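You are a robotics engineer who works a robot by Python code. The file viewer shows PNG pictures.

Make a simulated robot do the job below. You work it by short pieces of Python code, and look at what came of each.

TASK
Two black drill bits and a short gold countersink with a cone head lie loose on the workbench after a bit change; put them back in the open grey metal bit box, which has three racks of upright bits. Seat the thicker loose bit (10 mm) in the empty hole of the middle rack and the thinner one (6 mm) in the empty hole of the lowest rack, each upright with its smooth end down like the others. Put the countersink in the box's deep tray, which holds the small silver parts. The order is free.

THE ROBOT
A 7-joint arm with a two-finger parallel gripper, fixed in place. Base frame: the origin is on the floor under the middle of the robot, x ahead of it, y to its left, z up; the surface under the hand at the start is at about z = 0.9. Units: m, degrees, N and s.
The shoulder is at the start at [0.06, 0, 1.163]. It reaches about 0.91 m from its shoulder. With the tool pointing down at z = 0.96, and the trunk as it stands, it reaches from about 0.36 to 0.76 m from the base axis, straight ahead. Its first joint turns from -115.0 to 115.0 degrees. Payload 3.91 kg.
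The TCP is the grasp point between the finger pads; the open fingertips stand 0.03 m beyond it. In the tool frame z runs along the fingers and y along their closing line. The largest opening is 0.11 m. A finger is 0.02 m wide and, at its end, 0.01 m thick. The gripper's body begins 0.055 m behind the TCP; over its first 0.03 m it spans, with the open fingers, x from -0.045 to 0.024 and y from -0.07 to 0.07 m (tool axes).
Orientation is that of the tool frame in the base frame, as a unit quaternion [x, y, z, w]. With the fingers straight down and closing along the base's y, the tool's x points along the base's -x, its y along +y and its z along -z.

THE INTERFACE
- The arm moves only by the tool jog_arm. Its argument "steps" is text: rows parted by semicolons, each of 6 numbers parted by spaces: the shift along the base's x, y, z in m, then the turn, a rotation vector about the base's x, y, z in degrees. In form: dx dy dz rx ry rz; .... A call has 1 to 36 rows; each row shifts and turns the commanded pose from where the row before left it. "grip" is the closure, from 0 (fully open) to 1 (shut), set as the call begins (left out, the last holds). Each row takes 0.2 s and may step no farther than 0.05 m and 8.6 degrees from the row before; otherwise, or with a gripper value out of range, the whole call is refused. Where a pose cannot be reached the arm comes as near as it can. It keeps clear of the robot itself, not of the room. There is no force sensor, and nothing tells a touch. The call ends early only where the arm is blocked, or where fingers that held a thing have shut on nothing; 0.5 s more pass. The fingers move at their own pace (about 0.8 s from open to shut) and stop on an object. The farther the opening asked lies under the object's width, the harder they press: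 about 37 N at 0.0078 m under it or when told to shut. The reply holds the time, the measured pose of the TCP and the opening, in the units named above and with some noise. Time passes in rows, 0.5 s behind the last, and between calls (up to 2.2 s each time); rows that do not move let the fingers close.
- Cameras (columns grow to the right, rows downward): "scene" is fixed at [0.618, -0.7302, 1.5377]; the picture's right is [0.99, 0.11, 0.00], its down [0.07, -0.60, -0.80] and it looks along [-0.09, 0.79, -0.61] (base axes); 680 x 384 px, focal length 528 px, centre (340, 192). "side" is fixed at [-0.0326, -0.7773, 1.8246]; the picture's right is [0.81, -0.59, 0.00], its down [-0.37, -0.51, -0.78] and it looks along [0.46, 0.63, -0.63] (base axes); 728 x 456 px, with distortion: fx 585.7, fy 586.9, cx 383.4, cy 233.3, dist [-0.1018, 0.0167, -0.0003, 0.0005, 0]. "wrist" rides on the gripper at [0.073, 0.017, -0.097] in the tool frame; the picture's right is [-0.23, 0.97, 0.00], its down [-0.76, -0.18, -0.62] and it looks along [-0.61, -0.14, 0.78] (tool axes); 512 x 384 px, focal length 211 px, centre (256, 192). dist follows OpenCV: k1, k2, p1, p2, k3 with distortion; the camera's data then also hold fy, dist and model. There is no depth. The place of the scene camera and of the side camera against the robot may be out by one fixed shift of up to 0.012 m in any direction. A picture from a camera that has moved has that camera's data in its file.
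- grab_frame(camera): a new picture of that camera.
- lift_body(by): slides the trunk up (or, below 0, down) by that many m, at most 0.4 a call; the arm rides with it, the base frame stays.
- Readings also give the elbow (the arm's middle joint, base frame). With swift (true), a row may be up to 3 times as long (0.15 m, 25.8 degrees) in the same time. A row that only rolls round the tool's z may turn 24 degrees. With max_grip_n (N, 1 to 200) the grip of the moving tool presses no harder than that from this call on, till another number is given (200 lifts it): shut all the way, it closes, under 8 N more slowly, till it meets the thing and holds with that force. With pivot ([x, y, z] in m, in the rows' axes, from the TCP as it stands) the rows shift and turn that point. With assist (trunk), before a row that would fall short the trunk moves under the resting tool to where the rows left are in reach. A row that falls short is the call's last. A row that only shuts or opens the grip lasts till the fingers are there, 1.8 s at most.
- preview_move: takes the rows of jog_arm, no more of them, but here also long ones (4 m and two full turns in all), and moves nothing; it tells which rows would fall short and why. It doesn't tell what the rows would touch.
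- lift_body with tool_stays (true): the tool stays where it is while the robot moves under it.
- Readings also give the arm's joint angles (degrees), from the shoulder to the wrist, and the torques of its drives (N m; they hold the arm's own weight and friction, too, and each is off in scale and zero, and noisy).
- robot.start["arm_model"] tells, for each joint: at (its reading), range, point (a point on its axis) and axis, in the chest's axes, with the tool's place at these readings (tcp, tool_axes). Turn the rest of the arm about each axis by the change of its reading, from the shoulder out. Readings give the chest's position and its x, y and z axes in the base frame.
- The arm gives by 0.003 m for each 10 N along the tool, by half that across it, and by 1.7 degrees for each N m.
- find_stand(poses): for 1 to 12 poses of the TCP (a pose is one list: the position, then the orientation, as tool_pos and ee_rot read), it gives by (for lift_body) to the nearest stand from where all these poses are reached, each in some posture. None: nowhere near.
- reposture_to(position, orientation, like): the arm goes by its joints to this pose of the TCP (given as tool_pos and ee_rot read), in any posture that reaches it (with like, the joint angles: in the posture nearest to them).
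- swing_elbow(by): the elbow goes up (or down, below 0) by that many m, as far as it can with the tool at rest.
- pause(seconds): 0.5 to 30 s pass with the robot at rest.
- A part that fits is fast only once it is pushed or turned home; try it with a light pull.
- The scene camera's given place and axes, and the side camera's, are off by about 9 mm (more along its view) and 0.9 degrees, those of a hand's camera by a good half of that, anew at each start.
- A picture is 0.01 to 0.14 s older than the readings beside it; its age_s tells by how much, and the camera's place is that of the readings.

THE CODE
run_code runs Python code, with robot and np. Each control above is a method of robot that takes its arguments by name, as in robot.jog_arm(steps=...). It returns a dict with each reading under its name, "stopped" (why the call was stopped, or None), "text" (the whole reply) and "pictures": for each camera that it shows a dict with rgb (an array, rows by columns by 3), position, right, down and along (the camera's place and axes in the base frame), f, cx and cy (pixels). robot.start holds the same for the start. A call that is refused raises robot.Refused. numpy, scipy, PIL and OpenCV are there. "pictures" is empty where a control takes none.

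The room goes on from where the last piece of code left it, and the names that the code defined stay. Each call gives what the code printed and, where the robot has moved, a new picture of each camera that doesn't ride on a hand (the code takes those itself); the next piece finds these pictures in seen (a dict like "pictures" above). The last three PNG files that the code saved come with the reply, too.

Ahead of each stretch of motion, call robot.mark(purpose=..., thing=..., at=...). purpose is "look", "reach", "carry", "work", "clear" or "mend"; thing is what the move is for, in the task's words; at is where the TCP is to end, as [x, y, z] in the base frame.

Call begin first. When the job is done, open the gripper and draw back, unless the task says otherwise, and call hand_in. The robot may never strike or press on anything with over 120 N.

Request:
begin()

```text
The code runs in /workdir/runs/start0.
time_s: 0.0
tool_pos: [0.2745, 0.1744, 1.1611]
ee_rot: [0.0, 1.0, 0.0, 0.0]
opening: 0.1099
joint angles: [-33.8, -1.9, 5.2, 135.1, 0.2, 46.8, 38.8]
joint torques: [-0.77, -6.32, -0.07, -5.11, -0.03, 0.06, -0.02]
elbow: [0.0766, 0.0193, 1.5525]
trunk travel left (down, up): [-0.748, 0.242]
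chest position: [0.0001, -0.0003, 1.1634]
chest axes: [[1.0, 0.0, -0.0001], [0.0, 1.0, -0.0001], [0.0001, 0.0001, 1.0]]
at 0 s; pictures: scene, side
```

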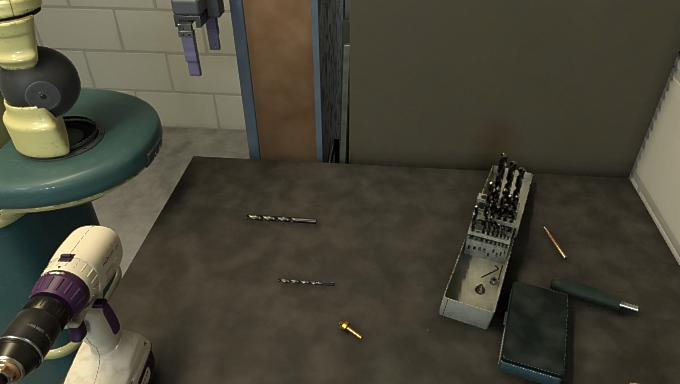

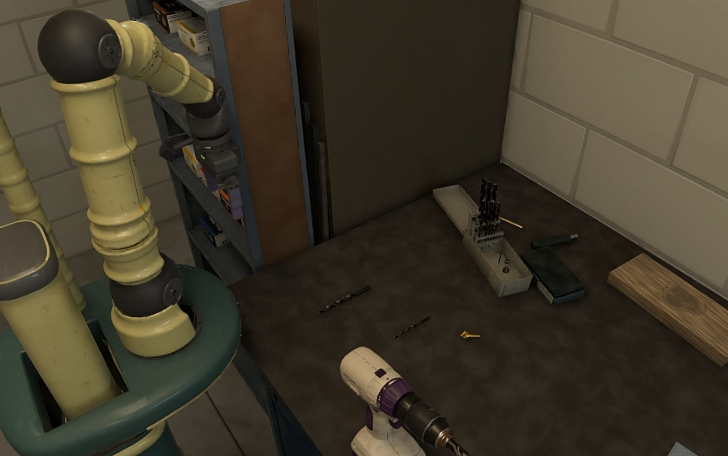

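```python
import cv2, json
from PIL import Image
S=robot.start
print({k:v for k,v in S.items() if k not in('pictures','text')})
for n,p in S['pictures'].items():
    print(n,{k:v for k,v in p.items() if k!='rgb'})
def crop(p,x0,y0,x1,y1,s,name,gain=1.0,gamma=1.0):
    im=p['rgb'] if isinstance(p,dict) else p
    im=np.asarray(im)[y0:y1,x0:x1].astype(np.float32)
    im=np.clip(255*(np.clip(im*gain,0,255)/255)**gamma,0,255).astype(np.uint8)
    im=cv2.resize(im,None,fx=s,fy=s,interpolation=cv2.INTER_CUBIC)
    Image.fromarray(im).save(name)
    return im
crop(S['pictures']['scene'],420,140,580,340,5,'a.png',gamma=0.7)
crop(S['pictures']['side'],420,165,560,310,6,'b.png',gamma=0.7)
w=robot.grab_frame(camera='wrist')
print({k:v for k,v in w['pictures']['wrist'].items() if k!='rgb'})
crop(w['pictures']['wrist'],0,0,512,384,2,'c.png',gamma=0.8)
```

```text
{'stopped': None, 'time_s': 0.0, 'tool_pos': [0.2745, 0.1744, 1.1611], 'ee_rot': [0.0, 1.0, 0.0, 0.0], 'opening': 0.1099, 'joint angles': [-33.8, -1.9, 5.2, 135.1, 0.2, 46.8, 38.8], 'joint torques': [-0.77, -6.32, -0.07, -5.11, -0.03, 0.06, -0.02], 'elbow': [0.0766, 0.0193, 1.5525], 'trunk travel left (down, up)': [-0.748, 0.242], 'chest position': [0.0001, -0.0003, 1.1634], 'chest axes': [[1.0, 0.0, -0.0001], [0.0, 1.0, -0.0001], [0.0001, 0.0001, 1.0]], 'arm_model': {'at': [-33.77, -1.92, 5.25, 135.15, 0.24, 46.76, 38.85], 'range': [[-112.0, 112.0], [-18.0, 155.0], [-147.0, 147.0], [2.0, 147.0], [-164.0, 164.0], [-115.0, 115.0], [-172.0, 172.0]], 'point': [[0.0599, -0.0001, -0.0998], [0.0599, -0.0001, 0.0002], [0.0566, -0.0022, 0.1167], [0.0781, 0.0163, 0.3898], [0.1546, 0.0781, 0.3488], [0.2748, 0.1749, 0.2037], [0.2748, 0.1749, 0.1337]], 'axis': [[0.0001, 0.0001, -1.0], [-0.5559, 0.8313, 0.0], [-0.0279, -0.0187, 0.9994],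 [-0.6295, 0.777, -0.0031], [0.5674, 0.4571, -0.6849], [-0.6274, 0.7787, -0.0001], [0.0002, 0.0, -1.0]], 'slides': [False, False, False, False, False, False, False], 'tcp': [0.2749, 0.1749, -0.0013], 'tool_axes': [[-1.0, -0.0001, -0.0002], [-0.0001, 1.0, 0.0], [0.0002, 0.0, -1.0]]}}
scene {'position': array([ 0.618 , -0.7302,  1.5377]), 'right': array([0.9936, 0.1133, 0.    ]), 'down': array([ 0.0686, -0.6012, -0.7961]), 'along': array([-0.0902,  0.791 , -0.6051]), 'f': 527.5, 'cx': 340.0, 'cy': 192.0, 'age_s': 0.127}
wrist {'position': array([0.2026, 0.193 , 1.2591]), 'right': array([0.227 , 0.9739, 0.001 ]), 'down': array([ 0.7624, -0.1783,  0.6221]), 'along': array([ 0.606 , -0.1405, -0.783 ]), 'f': 210.6, 'cx': 256.0, 'cy': 192.0, 'age_s': 0.104}
side {'position': array([-0.0326, -0.7773,  1.8246]), 'right': array([ 0.8073, -0.5901,  0.    ]), 'down': array([-0.3696, -0.5056, -0.7796]), 'along': array([ 0.4601,  0.6294, -0.6262]), 'f': 585.7, 'cx': 383.4, 'cy': 233.3, 'fy': 586.9, 'dist': array([-0.1018,  0.0167, -0.0003,  0.0005,  0.    ]), 'model': 'radial', 'age_s': 0.119}
{'position': array([0.2026, 0.193 , 1.2591]), 'right': array([0.227 , 0.9739, 0.001 ]), 'down': array([ 0.7624, -0.1783,  0.6221]), 'along': array([ 0.606 , -0.1405, -0.783 ]), 'f': 210.6, 'cx': 256.0, 'cy': 192.0, 'age_s': 0.104}
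at 0 s; pictures: a.png, b.png, c.png
```

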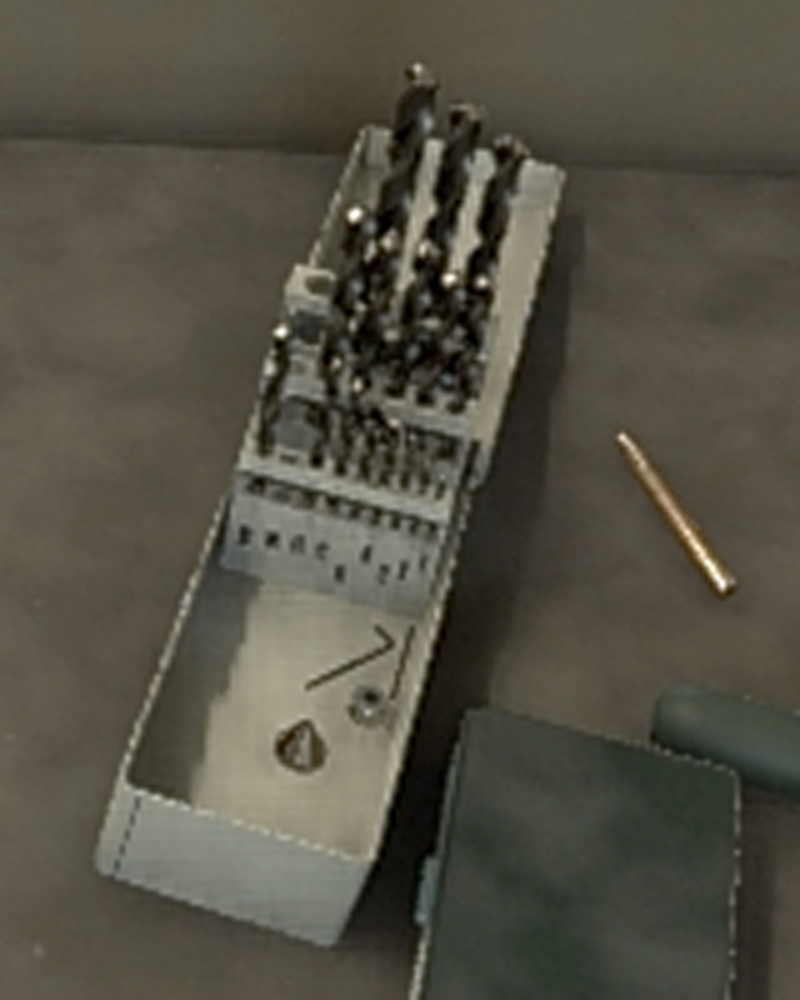

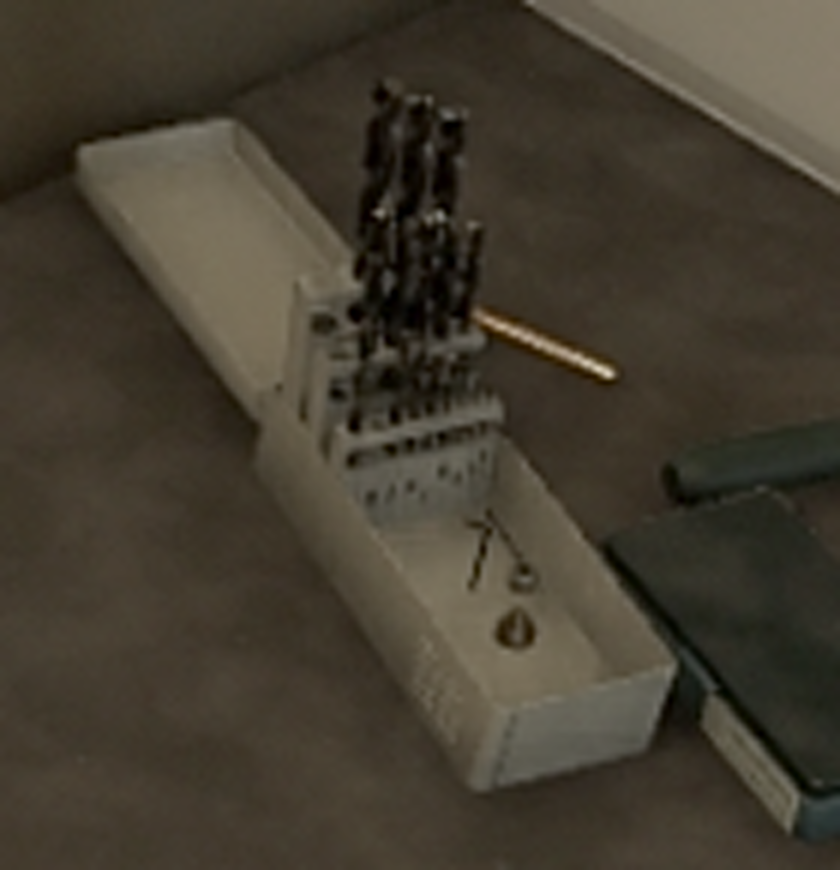

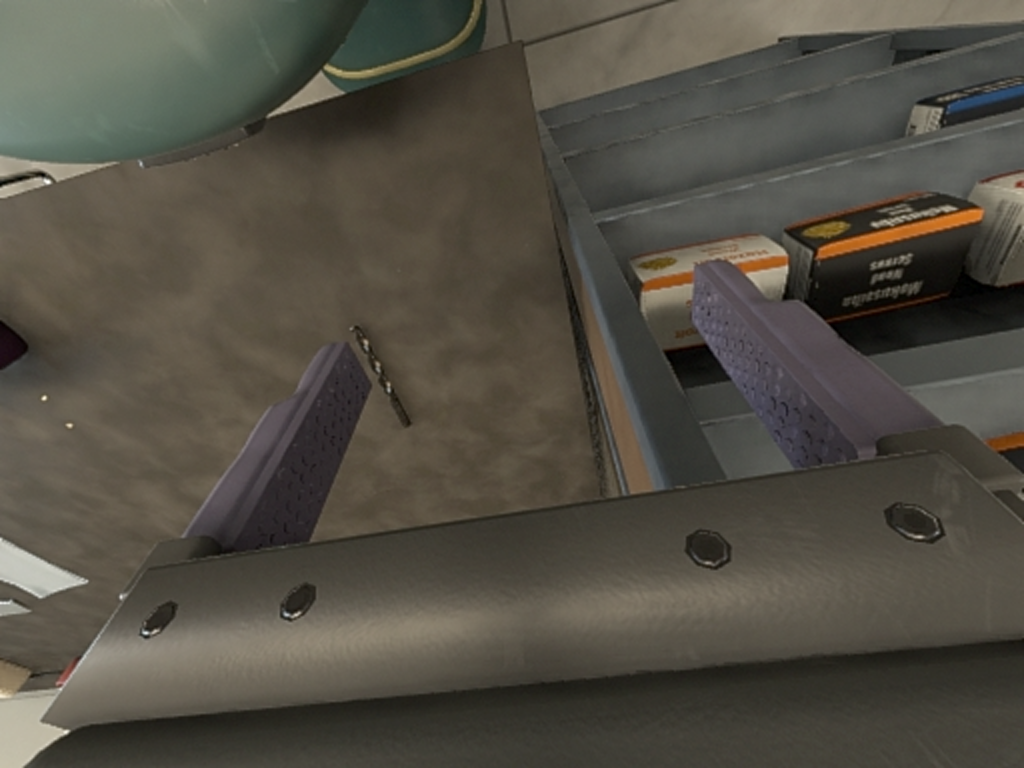

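```python
from scipy.spatial.transform import Rotation as Rot
from scipy.optimize import least_squares
def Kd(p):
    K=np.array([[p['f'],0,p['cx']],[0,p.get('fy',p['f']),p['cy']],[0,0,1.]])
    return K,np.array(p.get('dist',np.zeros(5)),float)
def Rc(p):
    M=np.array([p['right'],p['down'],p['along']],float).T
    u,s,vt=np.linalg.svd(M); return u@vt
def ray(p,uv):
    K,d=Kd(p)
    n=cv2.undistortPoints(np.array([[uv]],float),K,d)[0,0]
    v=Rc(p)@np.array([n[0],n[1],1]); return np.array(p['position'],float),v/np.linalg.norm(v)
def proj(p,X):
    K,d=Kd(p); X=np.atleast_2d(np.array(X,float))
    Xc=(X-np.array(p['position']))@Rc(p)
    return cv2.projectPoints(Xc,np.zeros(3),np.zeros(3),K,d)[0][:,0]
def onz(p,uv,z):
    o,v=ray(p,uv); return o+v*(z-o[2])/v[2]
def tri(obs):
    A=np.zeros((3,3));b=np.zeros(3);rs=[ray(p,uv) for p,uv in obs]
    for o,v in rs:
        M=np.eye(3)-np.outer(v,v);A+=M;b+=M@o
    X=np.linalg.solve(A,b)
    return X,[np.linalg.norm(np.cross(X-o,v)) for o,v in rs]
def avg(cam,n=8):
    ps=[robot.grab_frame(camera=cam)['pictures'][cam] for i in range(n)]
    p=dict(ps[-1]); p['rgb']=np.mean([q['rgb'].astype(np.float32) for q in ps],0)
    for k in('position','right','down','along'): p[k]=np.mean([q[k] for q in ps],0)
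    return p
def view(p,x0,y0,x1,y1,s,name,gamma=0.7,gain=1.0,pts=None,grid=10):
    im=crop(p,x0,y0,x1,y1,s,name,gain,gamma).copy()
    if grid:
        for x in range((x0//grid+1)*grid,x1,grid):
            X=int((x-x0+0.5)*s); cv2.line(im,(X,0),(X,6),(255,255,0),1); cv2.putText(im,str(x),(X-12,18),0,0.35,(255,255,0),1)
        for y in range((y0//grid+1)*grid,y1,grid):
            Y=int((y-y0+0.5)*s); cv2.line(im,(0,Y),(6,Y),(255,255,0),1); cv2.putText(im,str(y),(8,Y+4),0,0.35,(255,255,0),1)
    if pts is not None:
        for u,v in pts: cv2.circle(im,(int(round((u-x0+0.5)*s)),int(round((v-y0+0.5)*s))),2,(255,0,0),-1)
    Image.fromarray(im).save(name); return im
np.set_printoptions(precision=4,suppress=True)
sc0=avg('scene',10); sd0=avg('side',10); wr0=avg('wrist',6)
view(sc0,235,200,375,350,7,'a.png'); view(sd0,305,275,490,350,6,'b.png'); view(sc0,455,145,540,270,9,'c.png')
print(robot.grab_frame(camera='scene')['time_s'])
```

```text
Traceback (most recent call last):
  File "code2", line 44, in <module>
    print(robot.grab_frame(camera='scene')['time_s'])
          ~~~~~~~~~~~~~~~~~~~~~~~~~~~~~~~~^^^^^^^^^^
KeyError: 'time_s'
at 0 s; pictures: a.png, b.png, c.png
```

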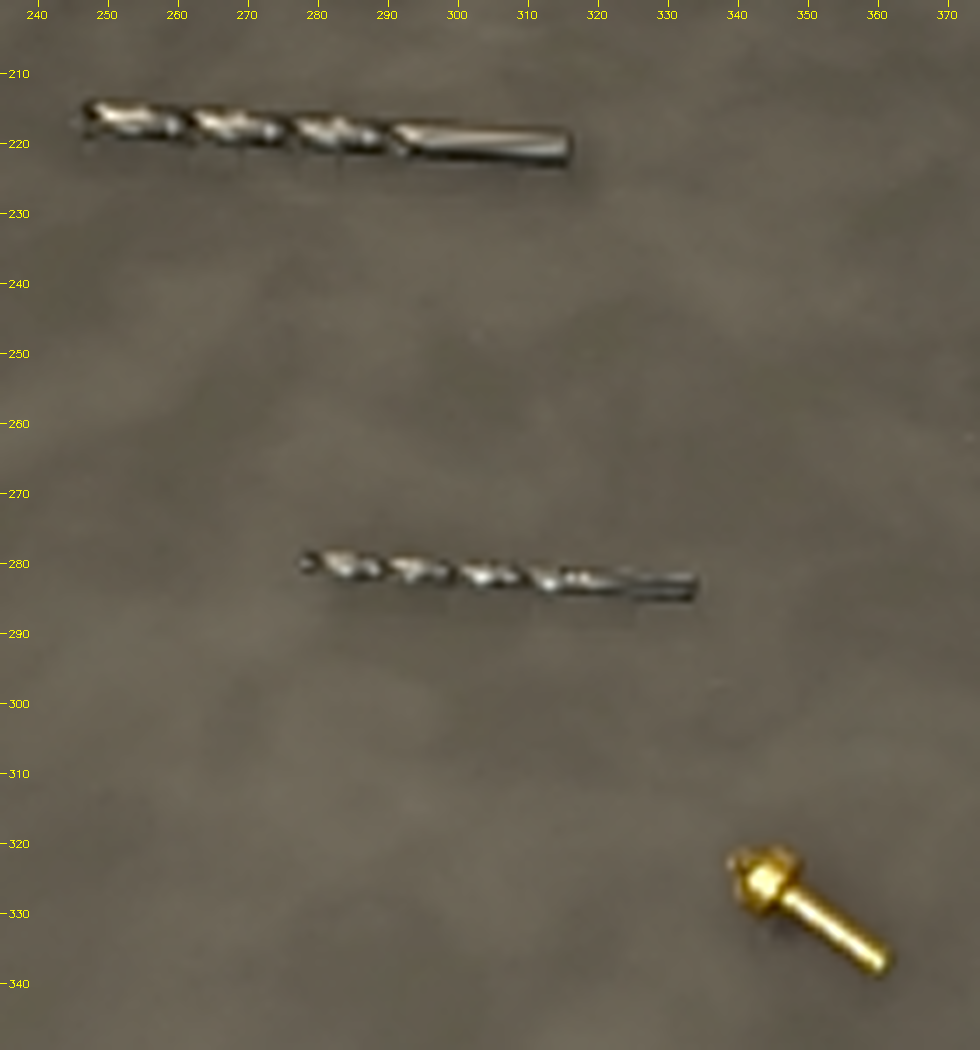

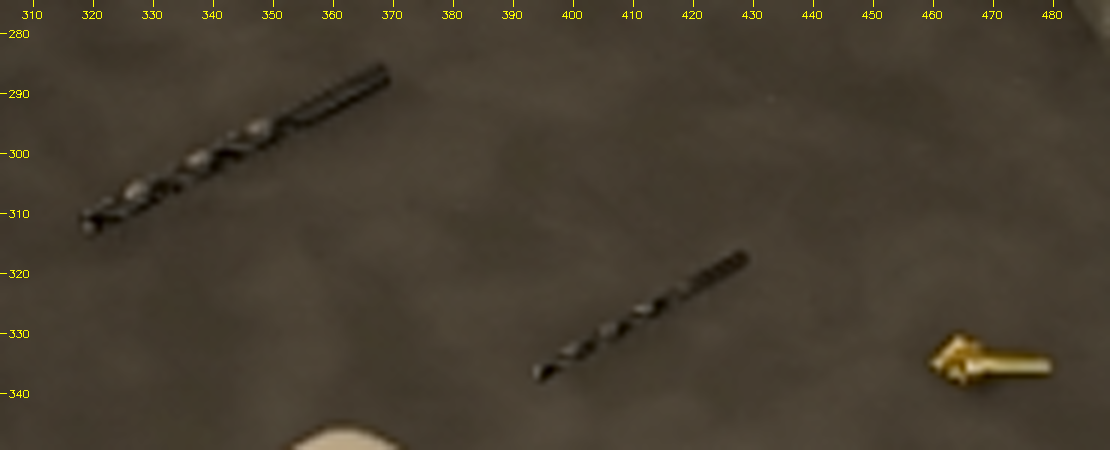

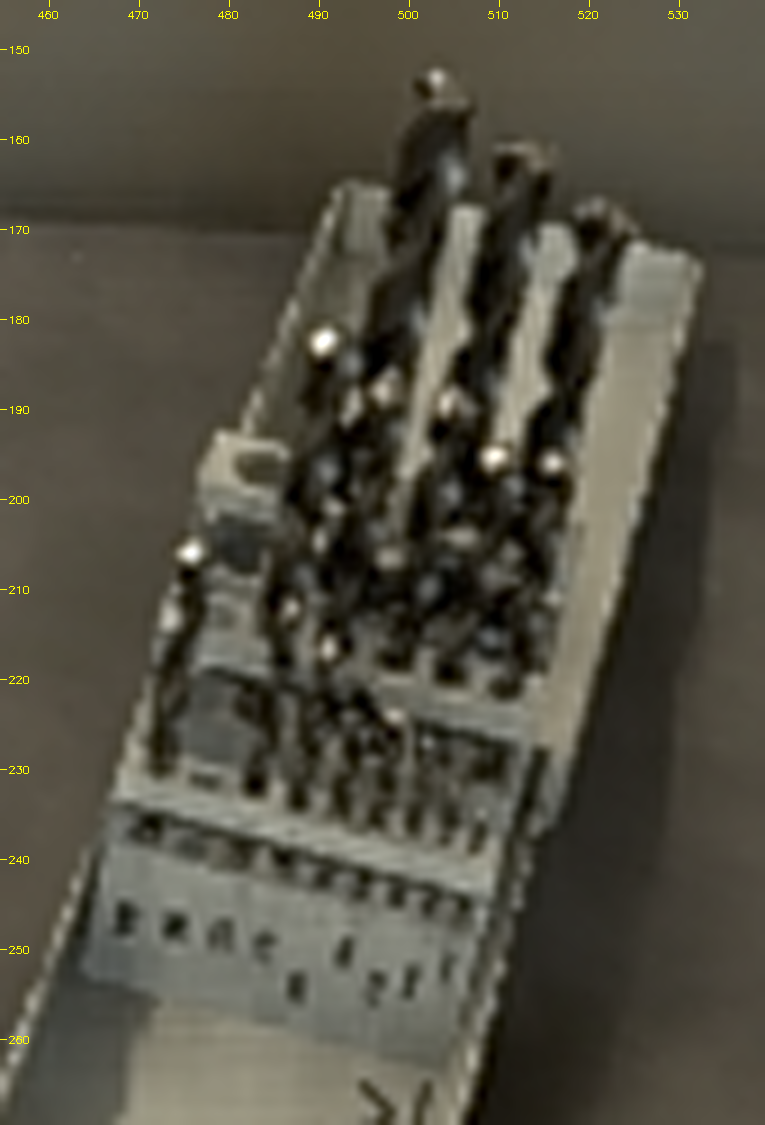

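```python
view(sd0,455,170,520,265,11,'a.png',gamma=0.6)
view(wr0,150,145,230,225,10,'b.png')
view(sd0,425,175,540,305,8,'c.png',gamma=0.6)
P={'big_tip':((246.5,216.3),(318.3,312.3)),'big_end':((316.2,220.8),(369.3,286.5)),
'sm_tip':((277.5,280),(393.6,337.2)),'sm_end':((334.2,283.6),(429,317.2)),
'cs_tip':((339,322.6),(459.8,334.7)),'cs_end':((361.5,337.5),(479.7,335.6)),
'b1':((503,153),(484,179)),'b2':((512,161),(489.5,181)),'b3':((521.5,167),(495,183.5)),
'tray_tl':((445,296),(502.5,283)),'tray_tr':((494.5,312),(532,275.5)),'tray_bl':((440,313),(499.5,296)),'tray_br':((486,328.5),(528,289)),
'part':((480,289),(505.7,269.5)),'nut':((493.5,280.5),(507,261)),'lid_l':((493,164.5),(433,189.5)),'lid_r':((532.5,173),(458.5,184.5))}
for k,(a,b) in P.items():
    X,e=tri([(sc0,a),(sd0,b)]); print(k,X,np.round(e,4), onz(sc0,a,0.905),onz(sd0,b,0.905))
```

```text
big_tip [ 0.3628 -0.0038  0.9158] [0.0042 0.0042] [0.3586 0.0025 0.905 ] [0.3698 0.0108 0.905 ]
big_end [ 0.4933 -0.0063  0.9195] [0.0041 0.0041] [0.4899 0.0044 0.905 ] [0.5045 0.0114 0.905 ]
sm_tip [ 0.4519 -0.1515  0.9133] [0.0042 0.0042] [ 0.4495 -0.1495  0.905 ] [ 0.4587 -0.1408  0.905 ]
sm_end [ 0.5439 -0.1525  0.9161] [0.0035 0.0035] [ 0.5421 -0.1469  0.905 ] [ 0.5532 -0.1407  0.905 ]
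cs_tip [ 0.5608 -0.2307  0.9201] [0.0042 0.0042] [ 0.5588 -0.2239  0.905 ] [ 0.5732 -0.2167  0.905 ]
cs_end [ 0.5953 -0.2527  0.9165] [0.0025 0.0025] [ 0.5944 -0.247   0.905 ] [ 0.6047 -0.2431  0.905 ]
b1 [ 0.7882 -0.0333  1.1037] [0.003 0.003] [0.8633 0.278  0.905 ] [1.0193 0.1768 0.905 ]
b2 [ 0.8032 -0.0369  1.0936] [0.0037 0.0037] [0.8783 0.2481 0.905 ] [1.0249 0.1601 0.905 ]
b3 [ 0.8179 -0.0411  1.0849] [0.0024 0.0024] [0.895  0.2271 0.905 ] [1.0286 0.1419 0.905 ]
tray_tl [ 0.7116 -0.1945  0.9539] [0.0025 0.0025] [ 0.7185 -0.1532  0.905 ] [ 0.7555 -0.1588  0.905 ]
tray_tr [ 0.7795 -0.2174  0.9552] [0.0027 0.0027] [ 0.7921 -0.177   0.905 ] [ 0.8288 -0.1819  0.905 ]
tray_bl [ 0.7086 -0.1952  0.9168] [0.0026 0.0026] [ 0.7095 -0.1884  0.905 ] [ 0.7202 -0.1847  0.905 ]
tray_br [ 0.7733 -0.2189  0.9194] [0.0024 0.0024] [ 0.776  -0.2101  0.905 ] [ 0.7881 -0.2073  0.905 ]
part [ 0.7699 -0.1512  0.9293] [0.0029 0.0029] [ 0.7747 -0.132   0.905 ] [ 0.7942 -0.1308  0.905 ]
nut [ 0.7919 -0.133   0.9311] [0.0025 0.0025] [ 0.7982 -0.1108  0.905 ] [ 0.8183 -0.1113  0.905 ]
lid_l [0.8239 0.1728 0.9461] [0.0032 0.0032] [0.8362 0.2299 0.905 ] [0.8678 0.2219 0.905 ]
lid_r [0.8982 0.1548 0.9432] [0.0025 0.0025] [0.9143 0.2072 0.905 ] [0.9416 0.1987 0.905 ]
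at 0 s; pictures: a.png, b.png, c.png
```

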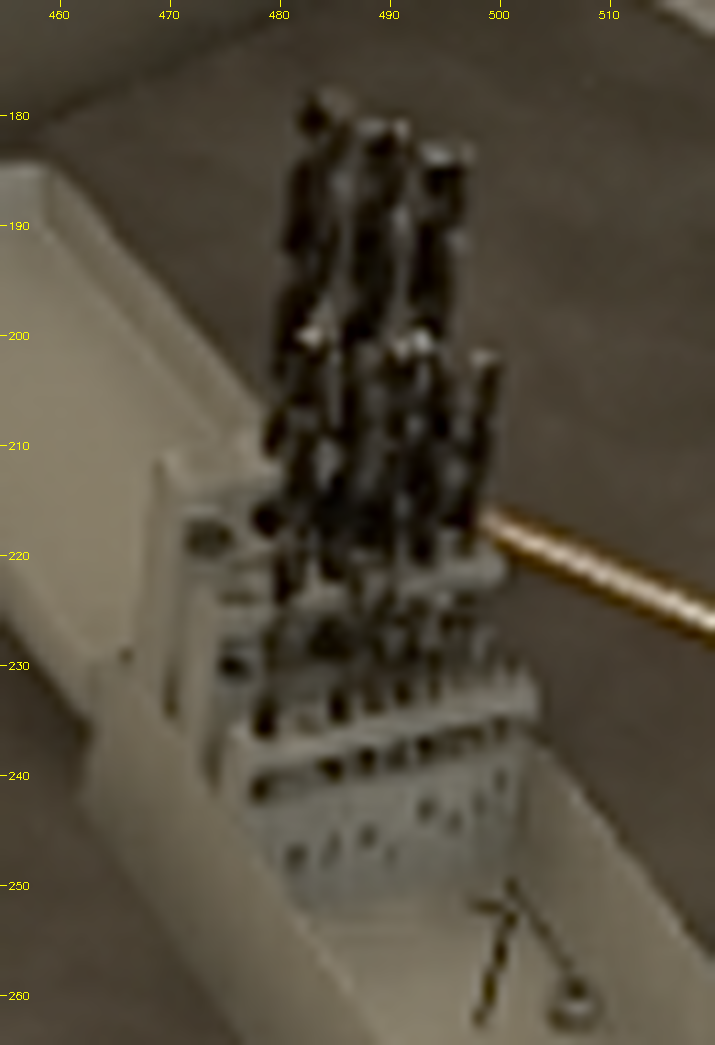

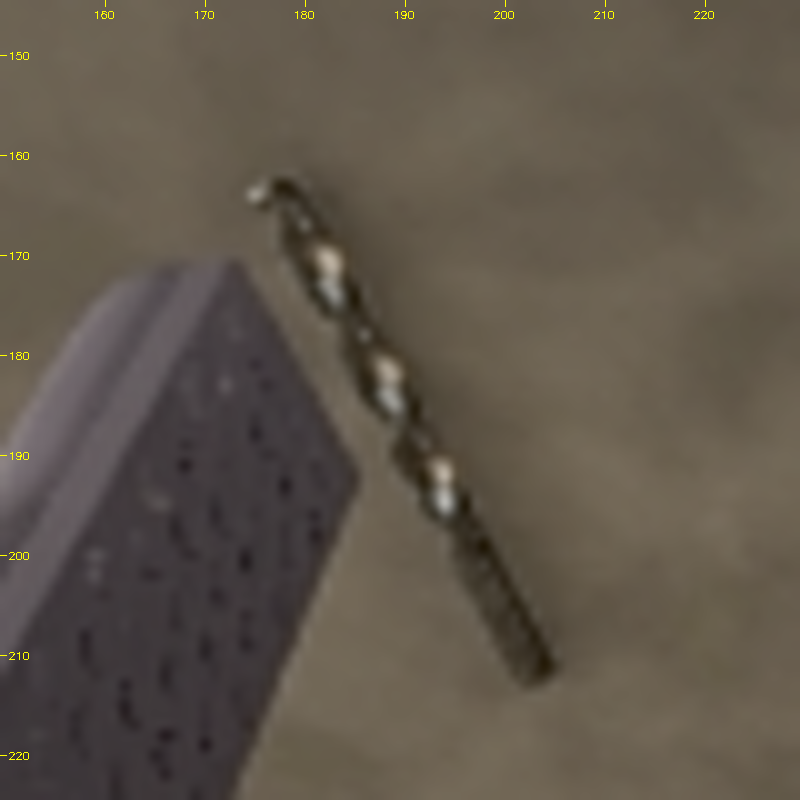

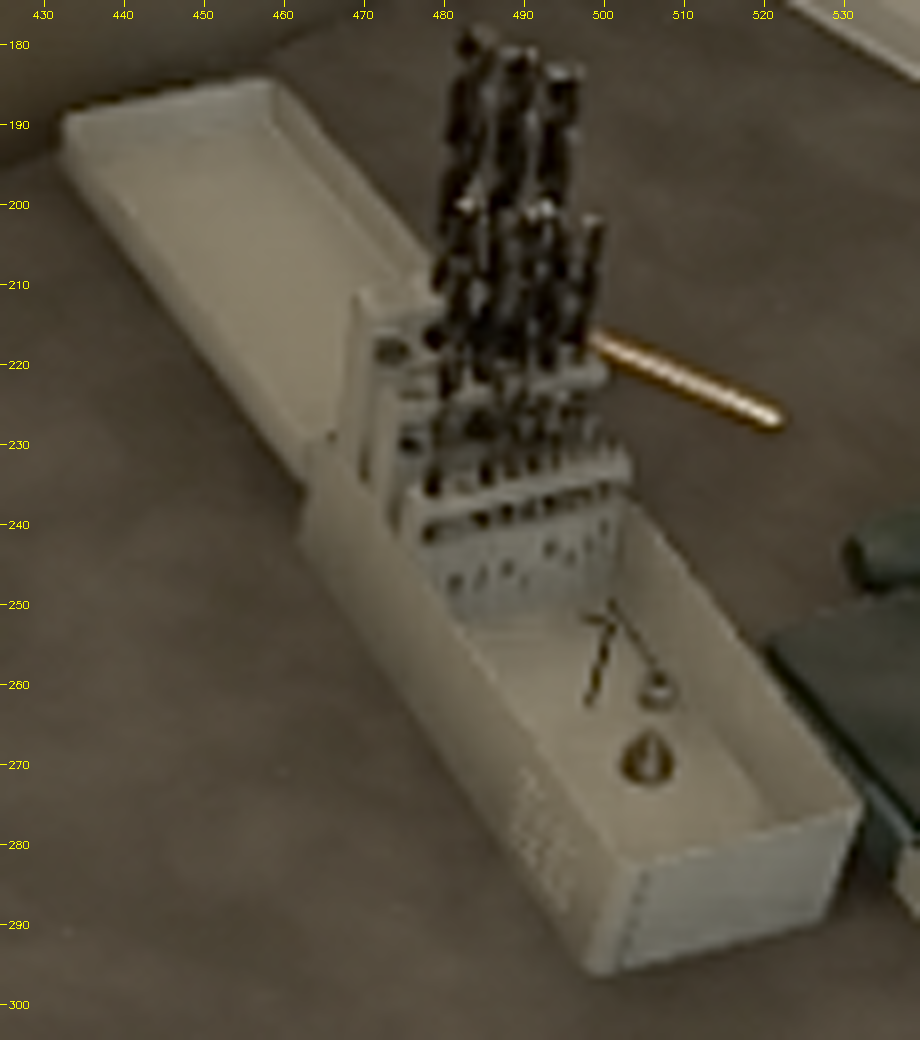

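```python
def pose(r): return np.array(r['tool_pos'],float),Rot.from_quat(r['ee_rot']).as_matrix()
t0,R0=pose(S)
tips=np.array([[sx*0.01,sy*0.055,0.03] for sy in(-1,1) for sx in(-1,1)]+[[sx*0.01,sy*0.065,0.03] for sy in(-1,1) for sx in(-1,1)])
W=tips@R0.T+t0
print(proj(wr0,W)); print(proj(sc0,W)); print(proj(sd0,W))
view(wr0,80,110,480,300,3,'a.png',pts=proj(wr0,W),grid=20)
view(sc0,165,0,235,90,10,'b.png',pts=proj(sc0,W))
view(sd0,150,100,260,235,7,'c.png',pts=proj(sd0,W))
for uv in[(176.3,162.8),(203.3,212)]:
    print(onz(wr0,uv,0.905),onz(wr0,uv,0.915))
print(tri([(sc0,P['big_tip'][0]),(sd0,P['big_tip'][1]),(wr0,(176.3,162.8))]))
print(tri([(sc0,P['big_end'][0]),(sd0,P['big_end'][1]),(wr0,(203.3,212))]))
print(R0.T@(wr0['position']-t0), R0.T@Rc(wr0))
```

```text
[[186.0438 186.6609]
 [173.8604 164.537 ]
 [334.4523 157.5502]
 [334.4125 130.188 ]
 [173.9595 189.0313]
 [160.9107 167.3075]
 [349.5307 154.5926]
 [350.8833 126.6643]]
[[209.21    75.1922]
 [198.4242  74.6524]
 [226.5549  51.3101]
 [216.644   50.8572]
 [207.474   77.5825]
 [196.601   77.0336]
 [227.9882  49.3366]
 [218.1498  48.8905]]
[[244.4734 218.0662]
 [235.188  221.7483]
 [221.6779 192.3053]
 [212.803  195.5926]
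 [246.6946 220.5708]
 [237.3708 224.2926]
 [219.7445 190.1157]
 [210.9059 193.3705]]
[ 0.3713 -0.0042  0.905 ] [0.3666 0.0014 0.915 ]
[ 0.5066 -0.0031  0.905 ] [0.498  0.0024 0.915 ]
(array([ 0.3644, -0.0006,  0.9135]), [np.float64(0.005667170211792753), np.float64(0.0032207236678968502), np.float64(0.0030559919367881784)])
(array([0.4956, 0.0003, 0.9144]), [np.float64(0.006239290837754474), np.float64(0.0032721120754193108), np.float64(0.0032236507531207075)])
[ 0.0719  0.0186 -0.098 ] [[-0.227  -0.7624 -0.606 ]
 [ 0.9739 -0.1783 -0.1405]
 [-0.001  -0.6221  0.783 ]]
at 0 s; pictures: a.png, b.png, c.png
```

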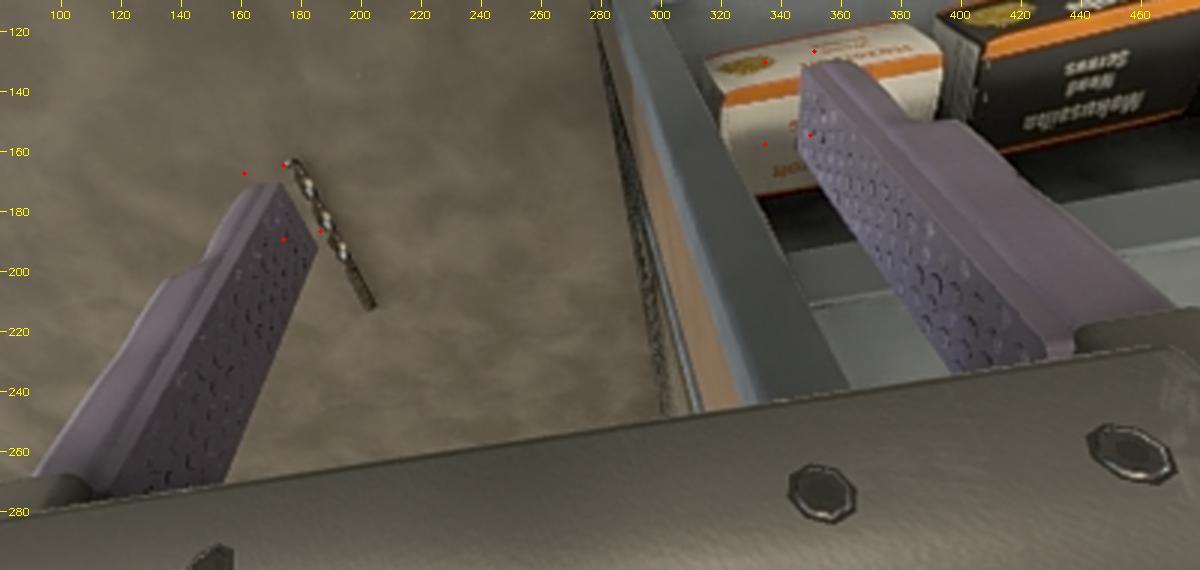

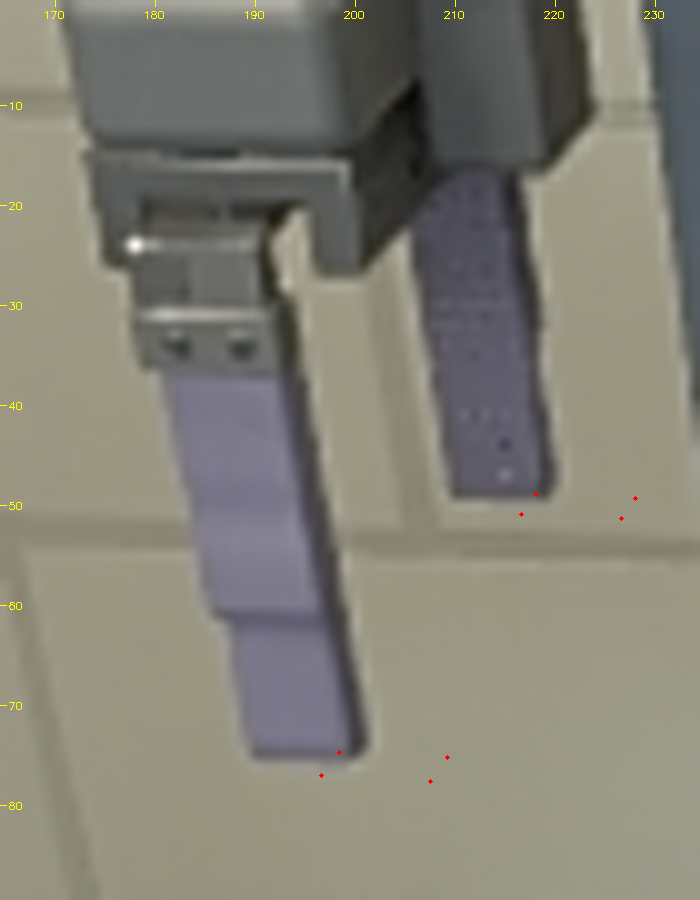

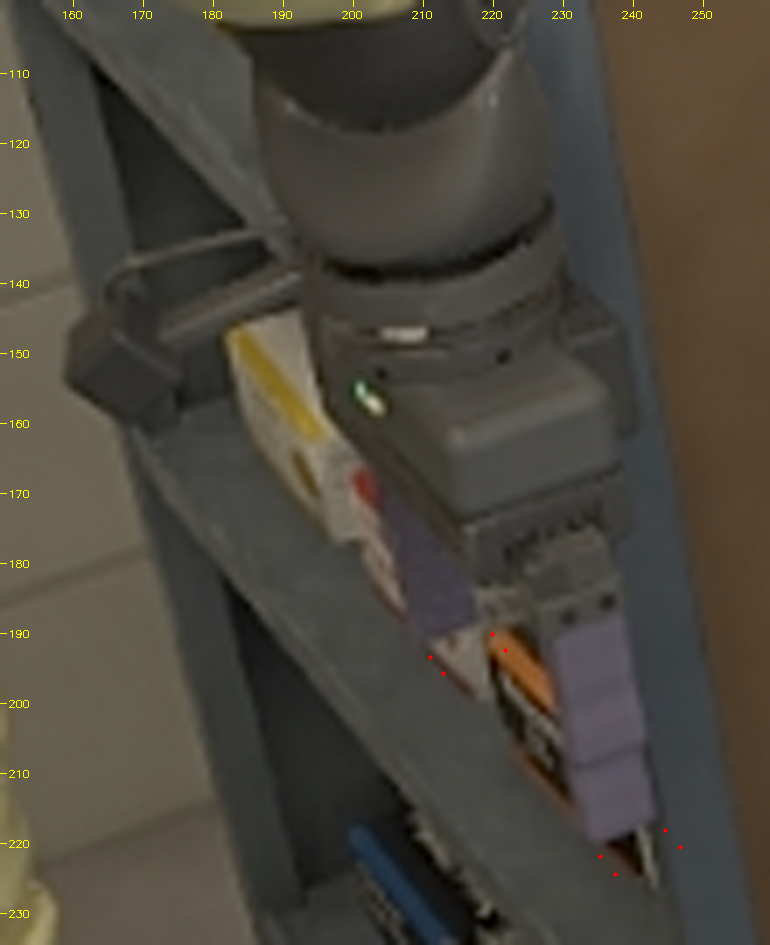

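```python
print('table corner',tri([(sc0,(193,156)),(wr0,(261.5,20.5))]))
for z in (0.91,):
    print('post base scene',onz(sc0,(250,158),z),onz(sc0,(260,159),z),onz(sc0,(322,162),z),onz(sd0,(256,271),z),onz(sd0,(314,245),z),onz(wr0,(269,56),z))
# vertical post: intersect horizontal bearings
def bearing(obs):
    A=[];b=[]
    for p,uv in obs:
        o,v=ray(p,uv); n=np.array([-v[1],v[0]]);n/=np.linalg.norm(n);A.append(n);b.append(n@o[:2])
    return np.linalg.lstsq(np.array(A),np.array(b),rcond=None)[0]
print(bearing([(sc0,(230,0)),(sd0,(208,10)),(wr0,(327,245))]))
print('drill back top',tri([(sc0,(98,227)),(sd0,(358,349))]), 'chuck',tri([(sc0,(5,368)),(sd0,(443,437))]))
view(sc0,0,0,680,384,2,'a.png',grid=40); view(sd0,0,0,728,456,2,'b.png',grid=40)
```

```text
table corner (array([0.1941, 0.1986, 0.9006]), [np.float64(0.006701673350803736), np.float64(0.0067016733508037584)])
post base scene [0.3186 0.1884 0.91  ] [0.3409 0.187  0.91  ] [0.4745 0.1907 0.91  ] [0.3183 0.2038 0.91  ] [0.476 0.205 0.91 ] [0.2402 0.2033 0.91  ]
[0.3134 0.2094]
drill back top (array([ 0.279 , -0.2876,  1.1276]), [np.float64(0.0048594647044048955), np.float64(0.004859464704404784)]) chuck (array([ 0.2865, -0.4794,  1.1258]), [np.float64(0.004832663250341063), np.float64(0.004832663250340853)])
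at 0 s; pictures: a.png, b.png
```

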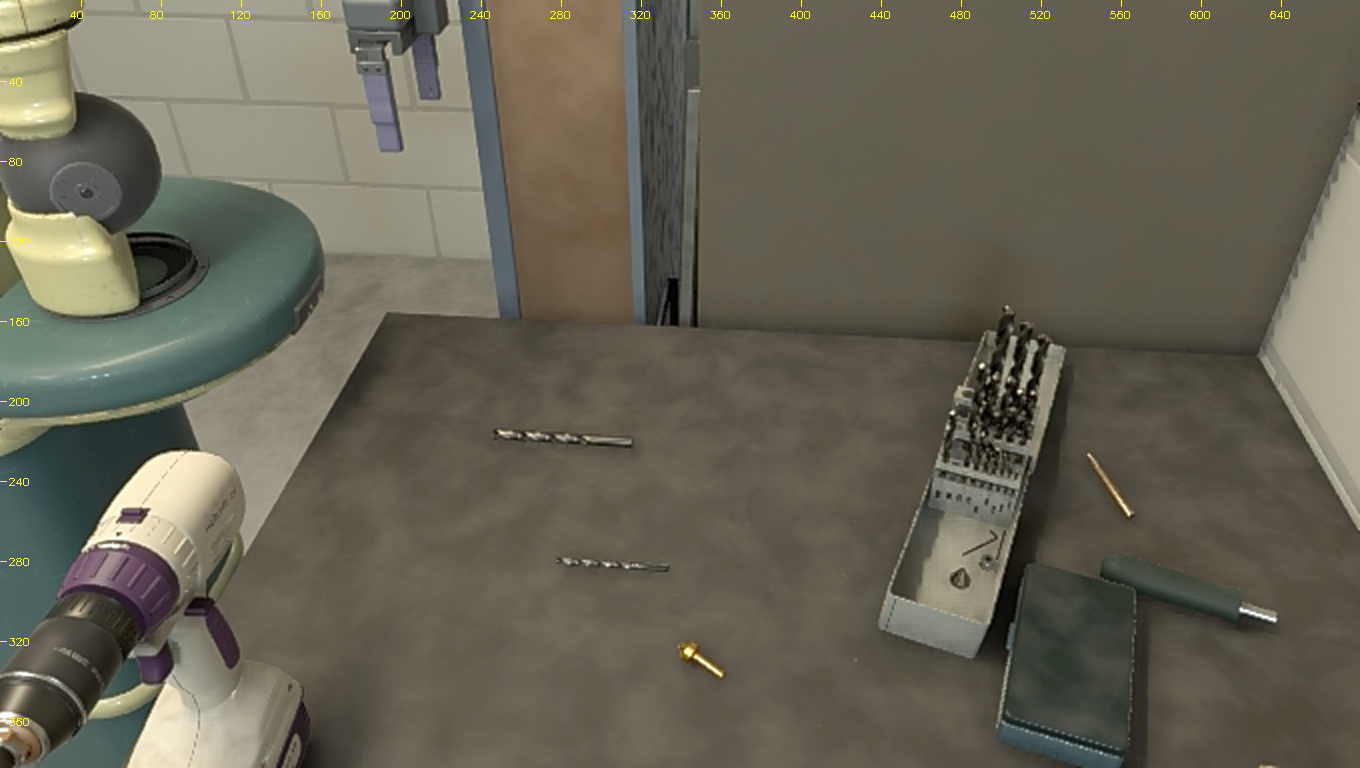

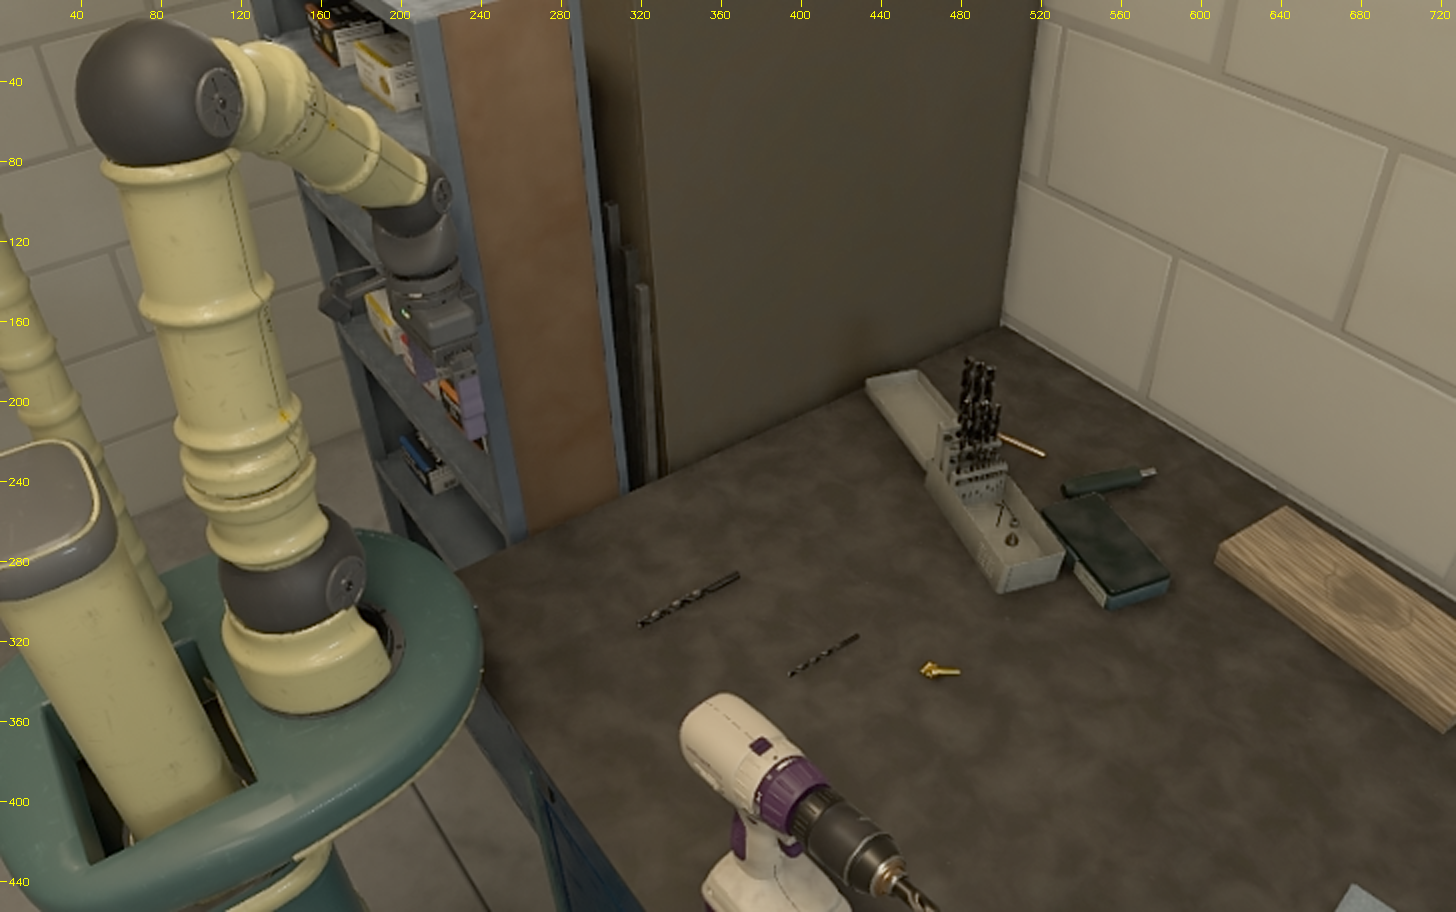

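```python
from scipy.interpolate import CubicSpline, PchipInterpolator
from scipy.spatial.transform import Slerp, RotationSpline
RD=np.diag([-1.,1,-1])
def Rz(a): return Rot.from_euler('z',a,degrees=True).as_matrix()
def Ry(a): return Rot.from_euler('y',a,degrees=True).as_matrix()
def Rx(a): return Rot.from_euler('x',a,degrees=True).as_matrix()
cmd={'t':t0.copy(),'R':R0.copy()}
def rows_from(ts,Rs,start=None):
    t,R=(cmd['t'],cmd['R']) if start is None else start
    out=[]
    for a,B in zip(ts,Rs):
        out.append(np.r_[a-t,Rot.from_matrix(B@R.T).as_rotvec(degrees=True)]); t,R=a,B
    return np.array(out)
def fmt(rows): return '; '.join(' '.join('%.5f'%v for v in r[:3])+' '+' '.join('%.4f'%v for v in r[3:]) for r in rows)
def plan(wps,v=0.04,w=7.5,start=None):
    t,R=(cmd['t'],cmd['R']) if start is None else start
    T=np.array([t]+[np.array(a,float) for a,_ in wps]); Rs=Rot.from_matrix([R]+[b for _,b in wps])
    d=[max(np.linalg.norm(T[i+1]-T[i])/v,np.degrees((Rs[i+1]*Rs[i].inv()).magnitude())/w,1e-3) for i in range(len(wps))]
    s=np.r_[0,np.cumsum(d)]; f=PchipInterpolator(s,T); g=Slerp(s,Rs)
    n=max(1,int(np.ceil(s[-1])))
    while True:
        wt=np.ones(n)
        if n>=3: wt[0]=0.5; wt[-1]=0.4
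        if n>=6: wt[1]=0.85; wt[-2]=0.75
        u=np.minimum(np.cumsum(wt)/wt.sum()*s[-1],s[-1])
        rows=rows_from(f(u),g(u).as_matrix(),(t,R))
        if np.linalg.norm(rows[:,:3],axis=1).max()<=min(v*1.15,0.0495) and np.linalg.norm(rows[:,3:],axis=1).max()<=min(w*1.12,8.5): return rows
        n+=1
last=S
def show(r):
    print('stopped',r['stopped'],'t',r['time_s'],'pos',r['tool_pos'],'open',r['opening'],'q',r['joint angles'],'tau',r['joint torques'],'chest',r['chest position'])
    t,R=pose(r); print('  err mm',1000*(t-cmd['t']),'deg',Rot.from_matrix(R@cmd['R'].T).as_rotvec(degrees=True))
def run(rows,**kw):
    global last
    r=robot.jog_arm(steps=fmt(rows),**kw)
    for x in rows:
        cmd['t']=cmd['t']+np.round(x[:3],5); cmd['R']=Rot.from_rotvec(np.round(x[3:],4),degrees=True).as_matrix()@cmd['R']
    last=r; show(r)
    if r['stopped']: print(r['text'])
    return r
def G(o): return 1-o/0.11
snaps={0:dict(t=t0,R=R0,o=0.1099,wrist=wr0,scene=sc0,side=sd0)}
def snap(n=6):
    k=max(snaps)+1; t,R=pose(last)
    snaps[k]=dict(t=t,R=R,o=last['opening'],ct=cmd['t'].copy(),cR=cmd['R'].copy(),r=last,wrist=avg('wrist',n),scene=avg('scene',n),side=avg('side',n)); print('snap',k); return snaps[k]
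AM=S['arm_model']
def FK(q,chest=np.array([0,0,1.1634]),full=False):
    R=np.eye(3);t=np.zeros(3);pts=[];axs=[]
    for i in range(7):
        a=np.array(AM['axis'][i]);a=a/np.linalg.norm(a);p=np.array(AM['point'][i])
        pts.append(R@p+t+chest);axs.append(R@a)
        Ri=Rot.from_rotvec(a*np.radians(q[i]-AM['at'][i])).as_matrix()
        t=t+R@(p-Ri@p);R=R@Ri
    out=(R@np.array(AM['tcp'])+t+chest,R@np.array(AM['tool_axes']).T)
    return out+(np.array(pts),np.array(axs)) if full else out
rows=plan([([0.2745,0.09,1.155],RD),([0.36,-0.02,1.11],Rz(-6)@RD),([0.46,-0.095,1.05],Rz(-14)@RD)])
print(len(rows)); print(robot.preview_move(steps=fmt(rows))['text'])
```

```text
11
every row is in reach
at 0 s; pictures: scene, side
```

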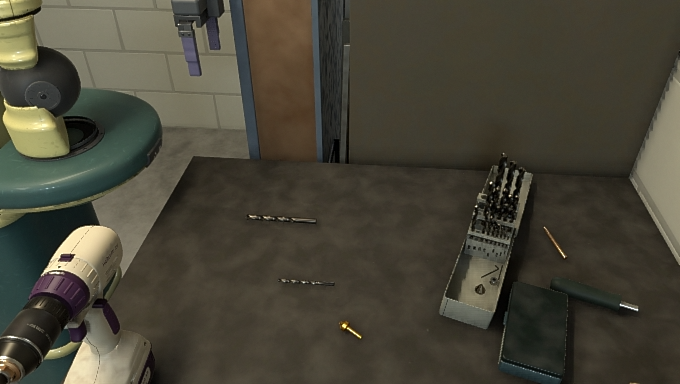

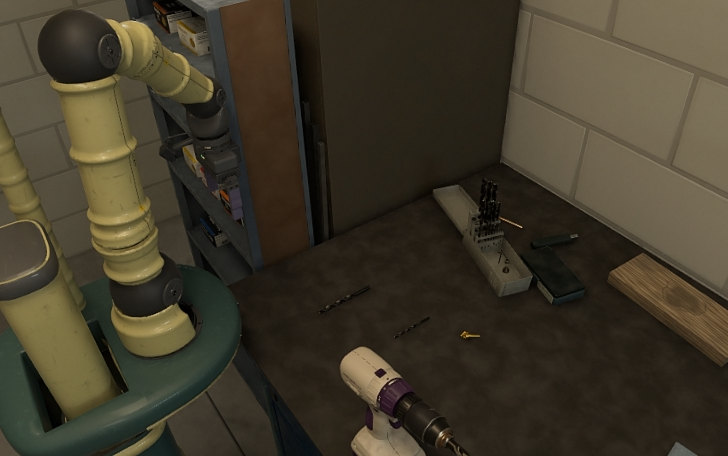

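```python
robot.mark(purpose='reach',thing='gold countersink',at=[0.585,-0.238,0.938])
r=run(rows,grip=G(0.04))
s=snap()
def tipsW(s,L=0.03):
    o=s['o']/2
    return np.array([[sx*0.01,sy*(o+d),L] for d in(0,0.01) for sy in(-1,1) for sx in(-1,1)])@s['R'].T+s['t']
view(s['wrist'],0,0,512,384,2,'a.png',pts=proj(s['wrist'],tipsW(s)),grid=20)
def around(p,X,hw,hh,sc,name,pts=None,**kw):
    u,v=proj(p,X)[0]; H,W=p['rgb'].shape[:2]
    x0=int(np.clip(u-hw,0,W-2*hw));y0=int(np.clip(v-hh,0,H-2*hh))
    return view(p,x0,y0,x0+2*hw,y0+2*hh,sc,name,pts=None if pts is None else proj(p,pts),**kw)
around(s['scene'],s['t'],40,40,10,'b.png',tipsW(s)); around(s['side'],s['t'],40,40,10,'c.png',tipsW(s))
print(s['R'].T@(s['wrist']['position']-s['t']), s['R'].T@Rc(s['wrist']))
```

```text
stopped None t 2.8 pos [0.4601, -0.0926, 1.0504] open 0.0401 q [-0.5, 27.5, -17.3, 119.8, 13.8, 34.7, -12.6] tau [-1.11, -14.64, -1.09, -3.94, -0.07, -0.02, 0.02] chest [-0.0001, -0.0002, 1.1634]
  err mm [0.1  2.4  0.41] deg [-0.0997  0.1277  0.105 ]
snap 1
[ 0.0728  0.0173 -0.098 ] [[-0.2276 -0.7617 -0.6066]
 [ 0.9737 -0.1789 -0.1408]
 [-0.0013 -0.6228  0.7824]]
at 3 s; pictures: scene, side, a.png, b.png, c.png
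```

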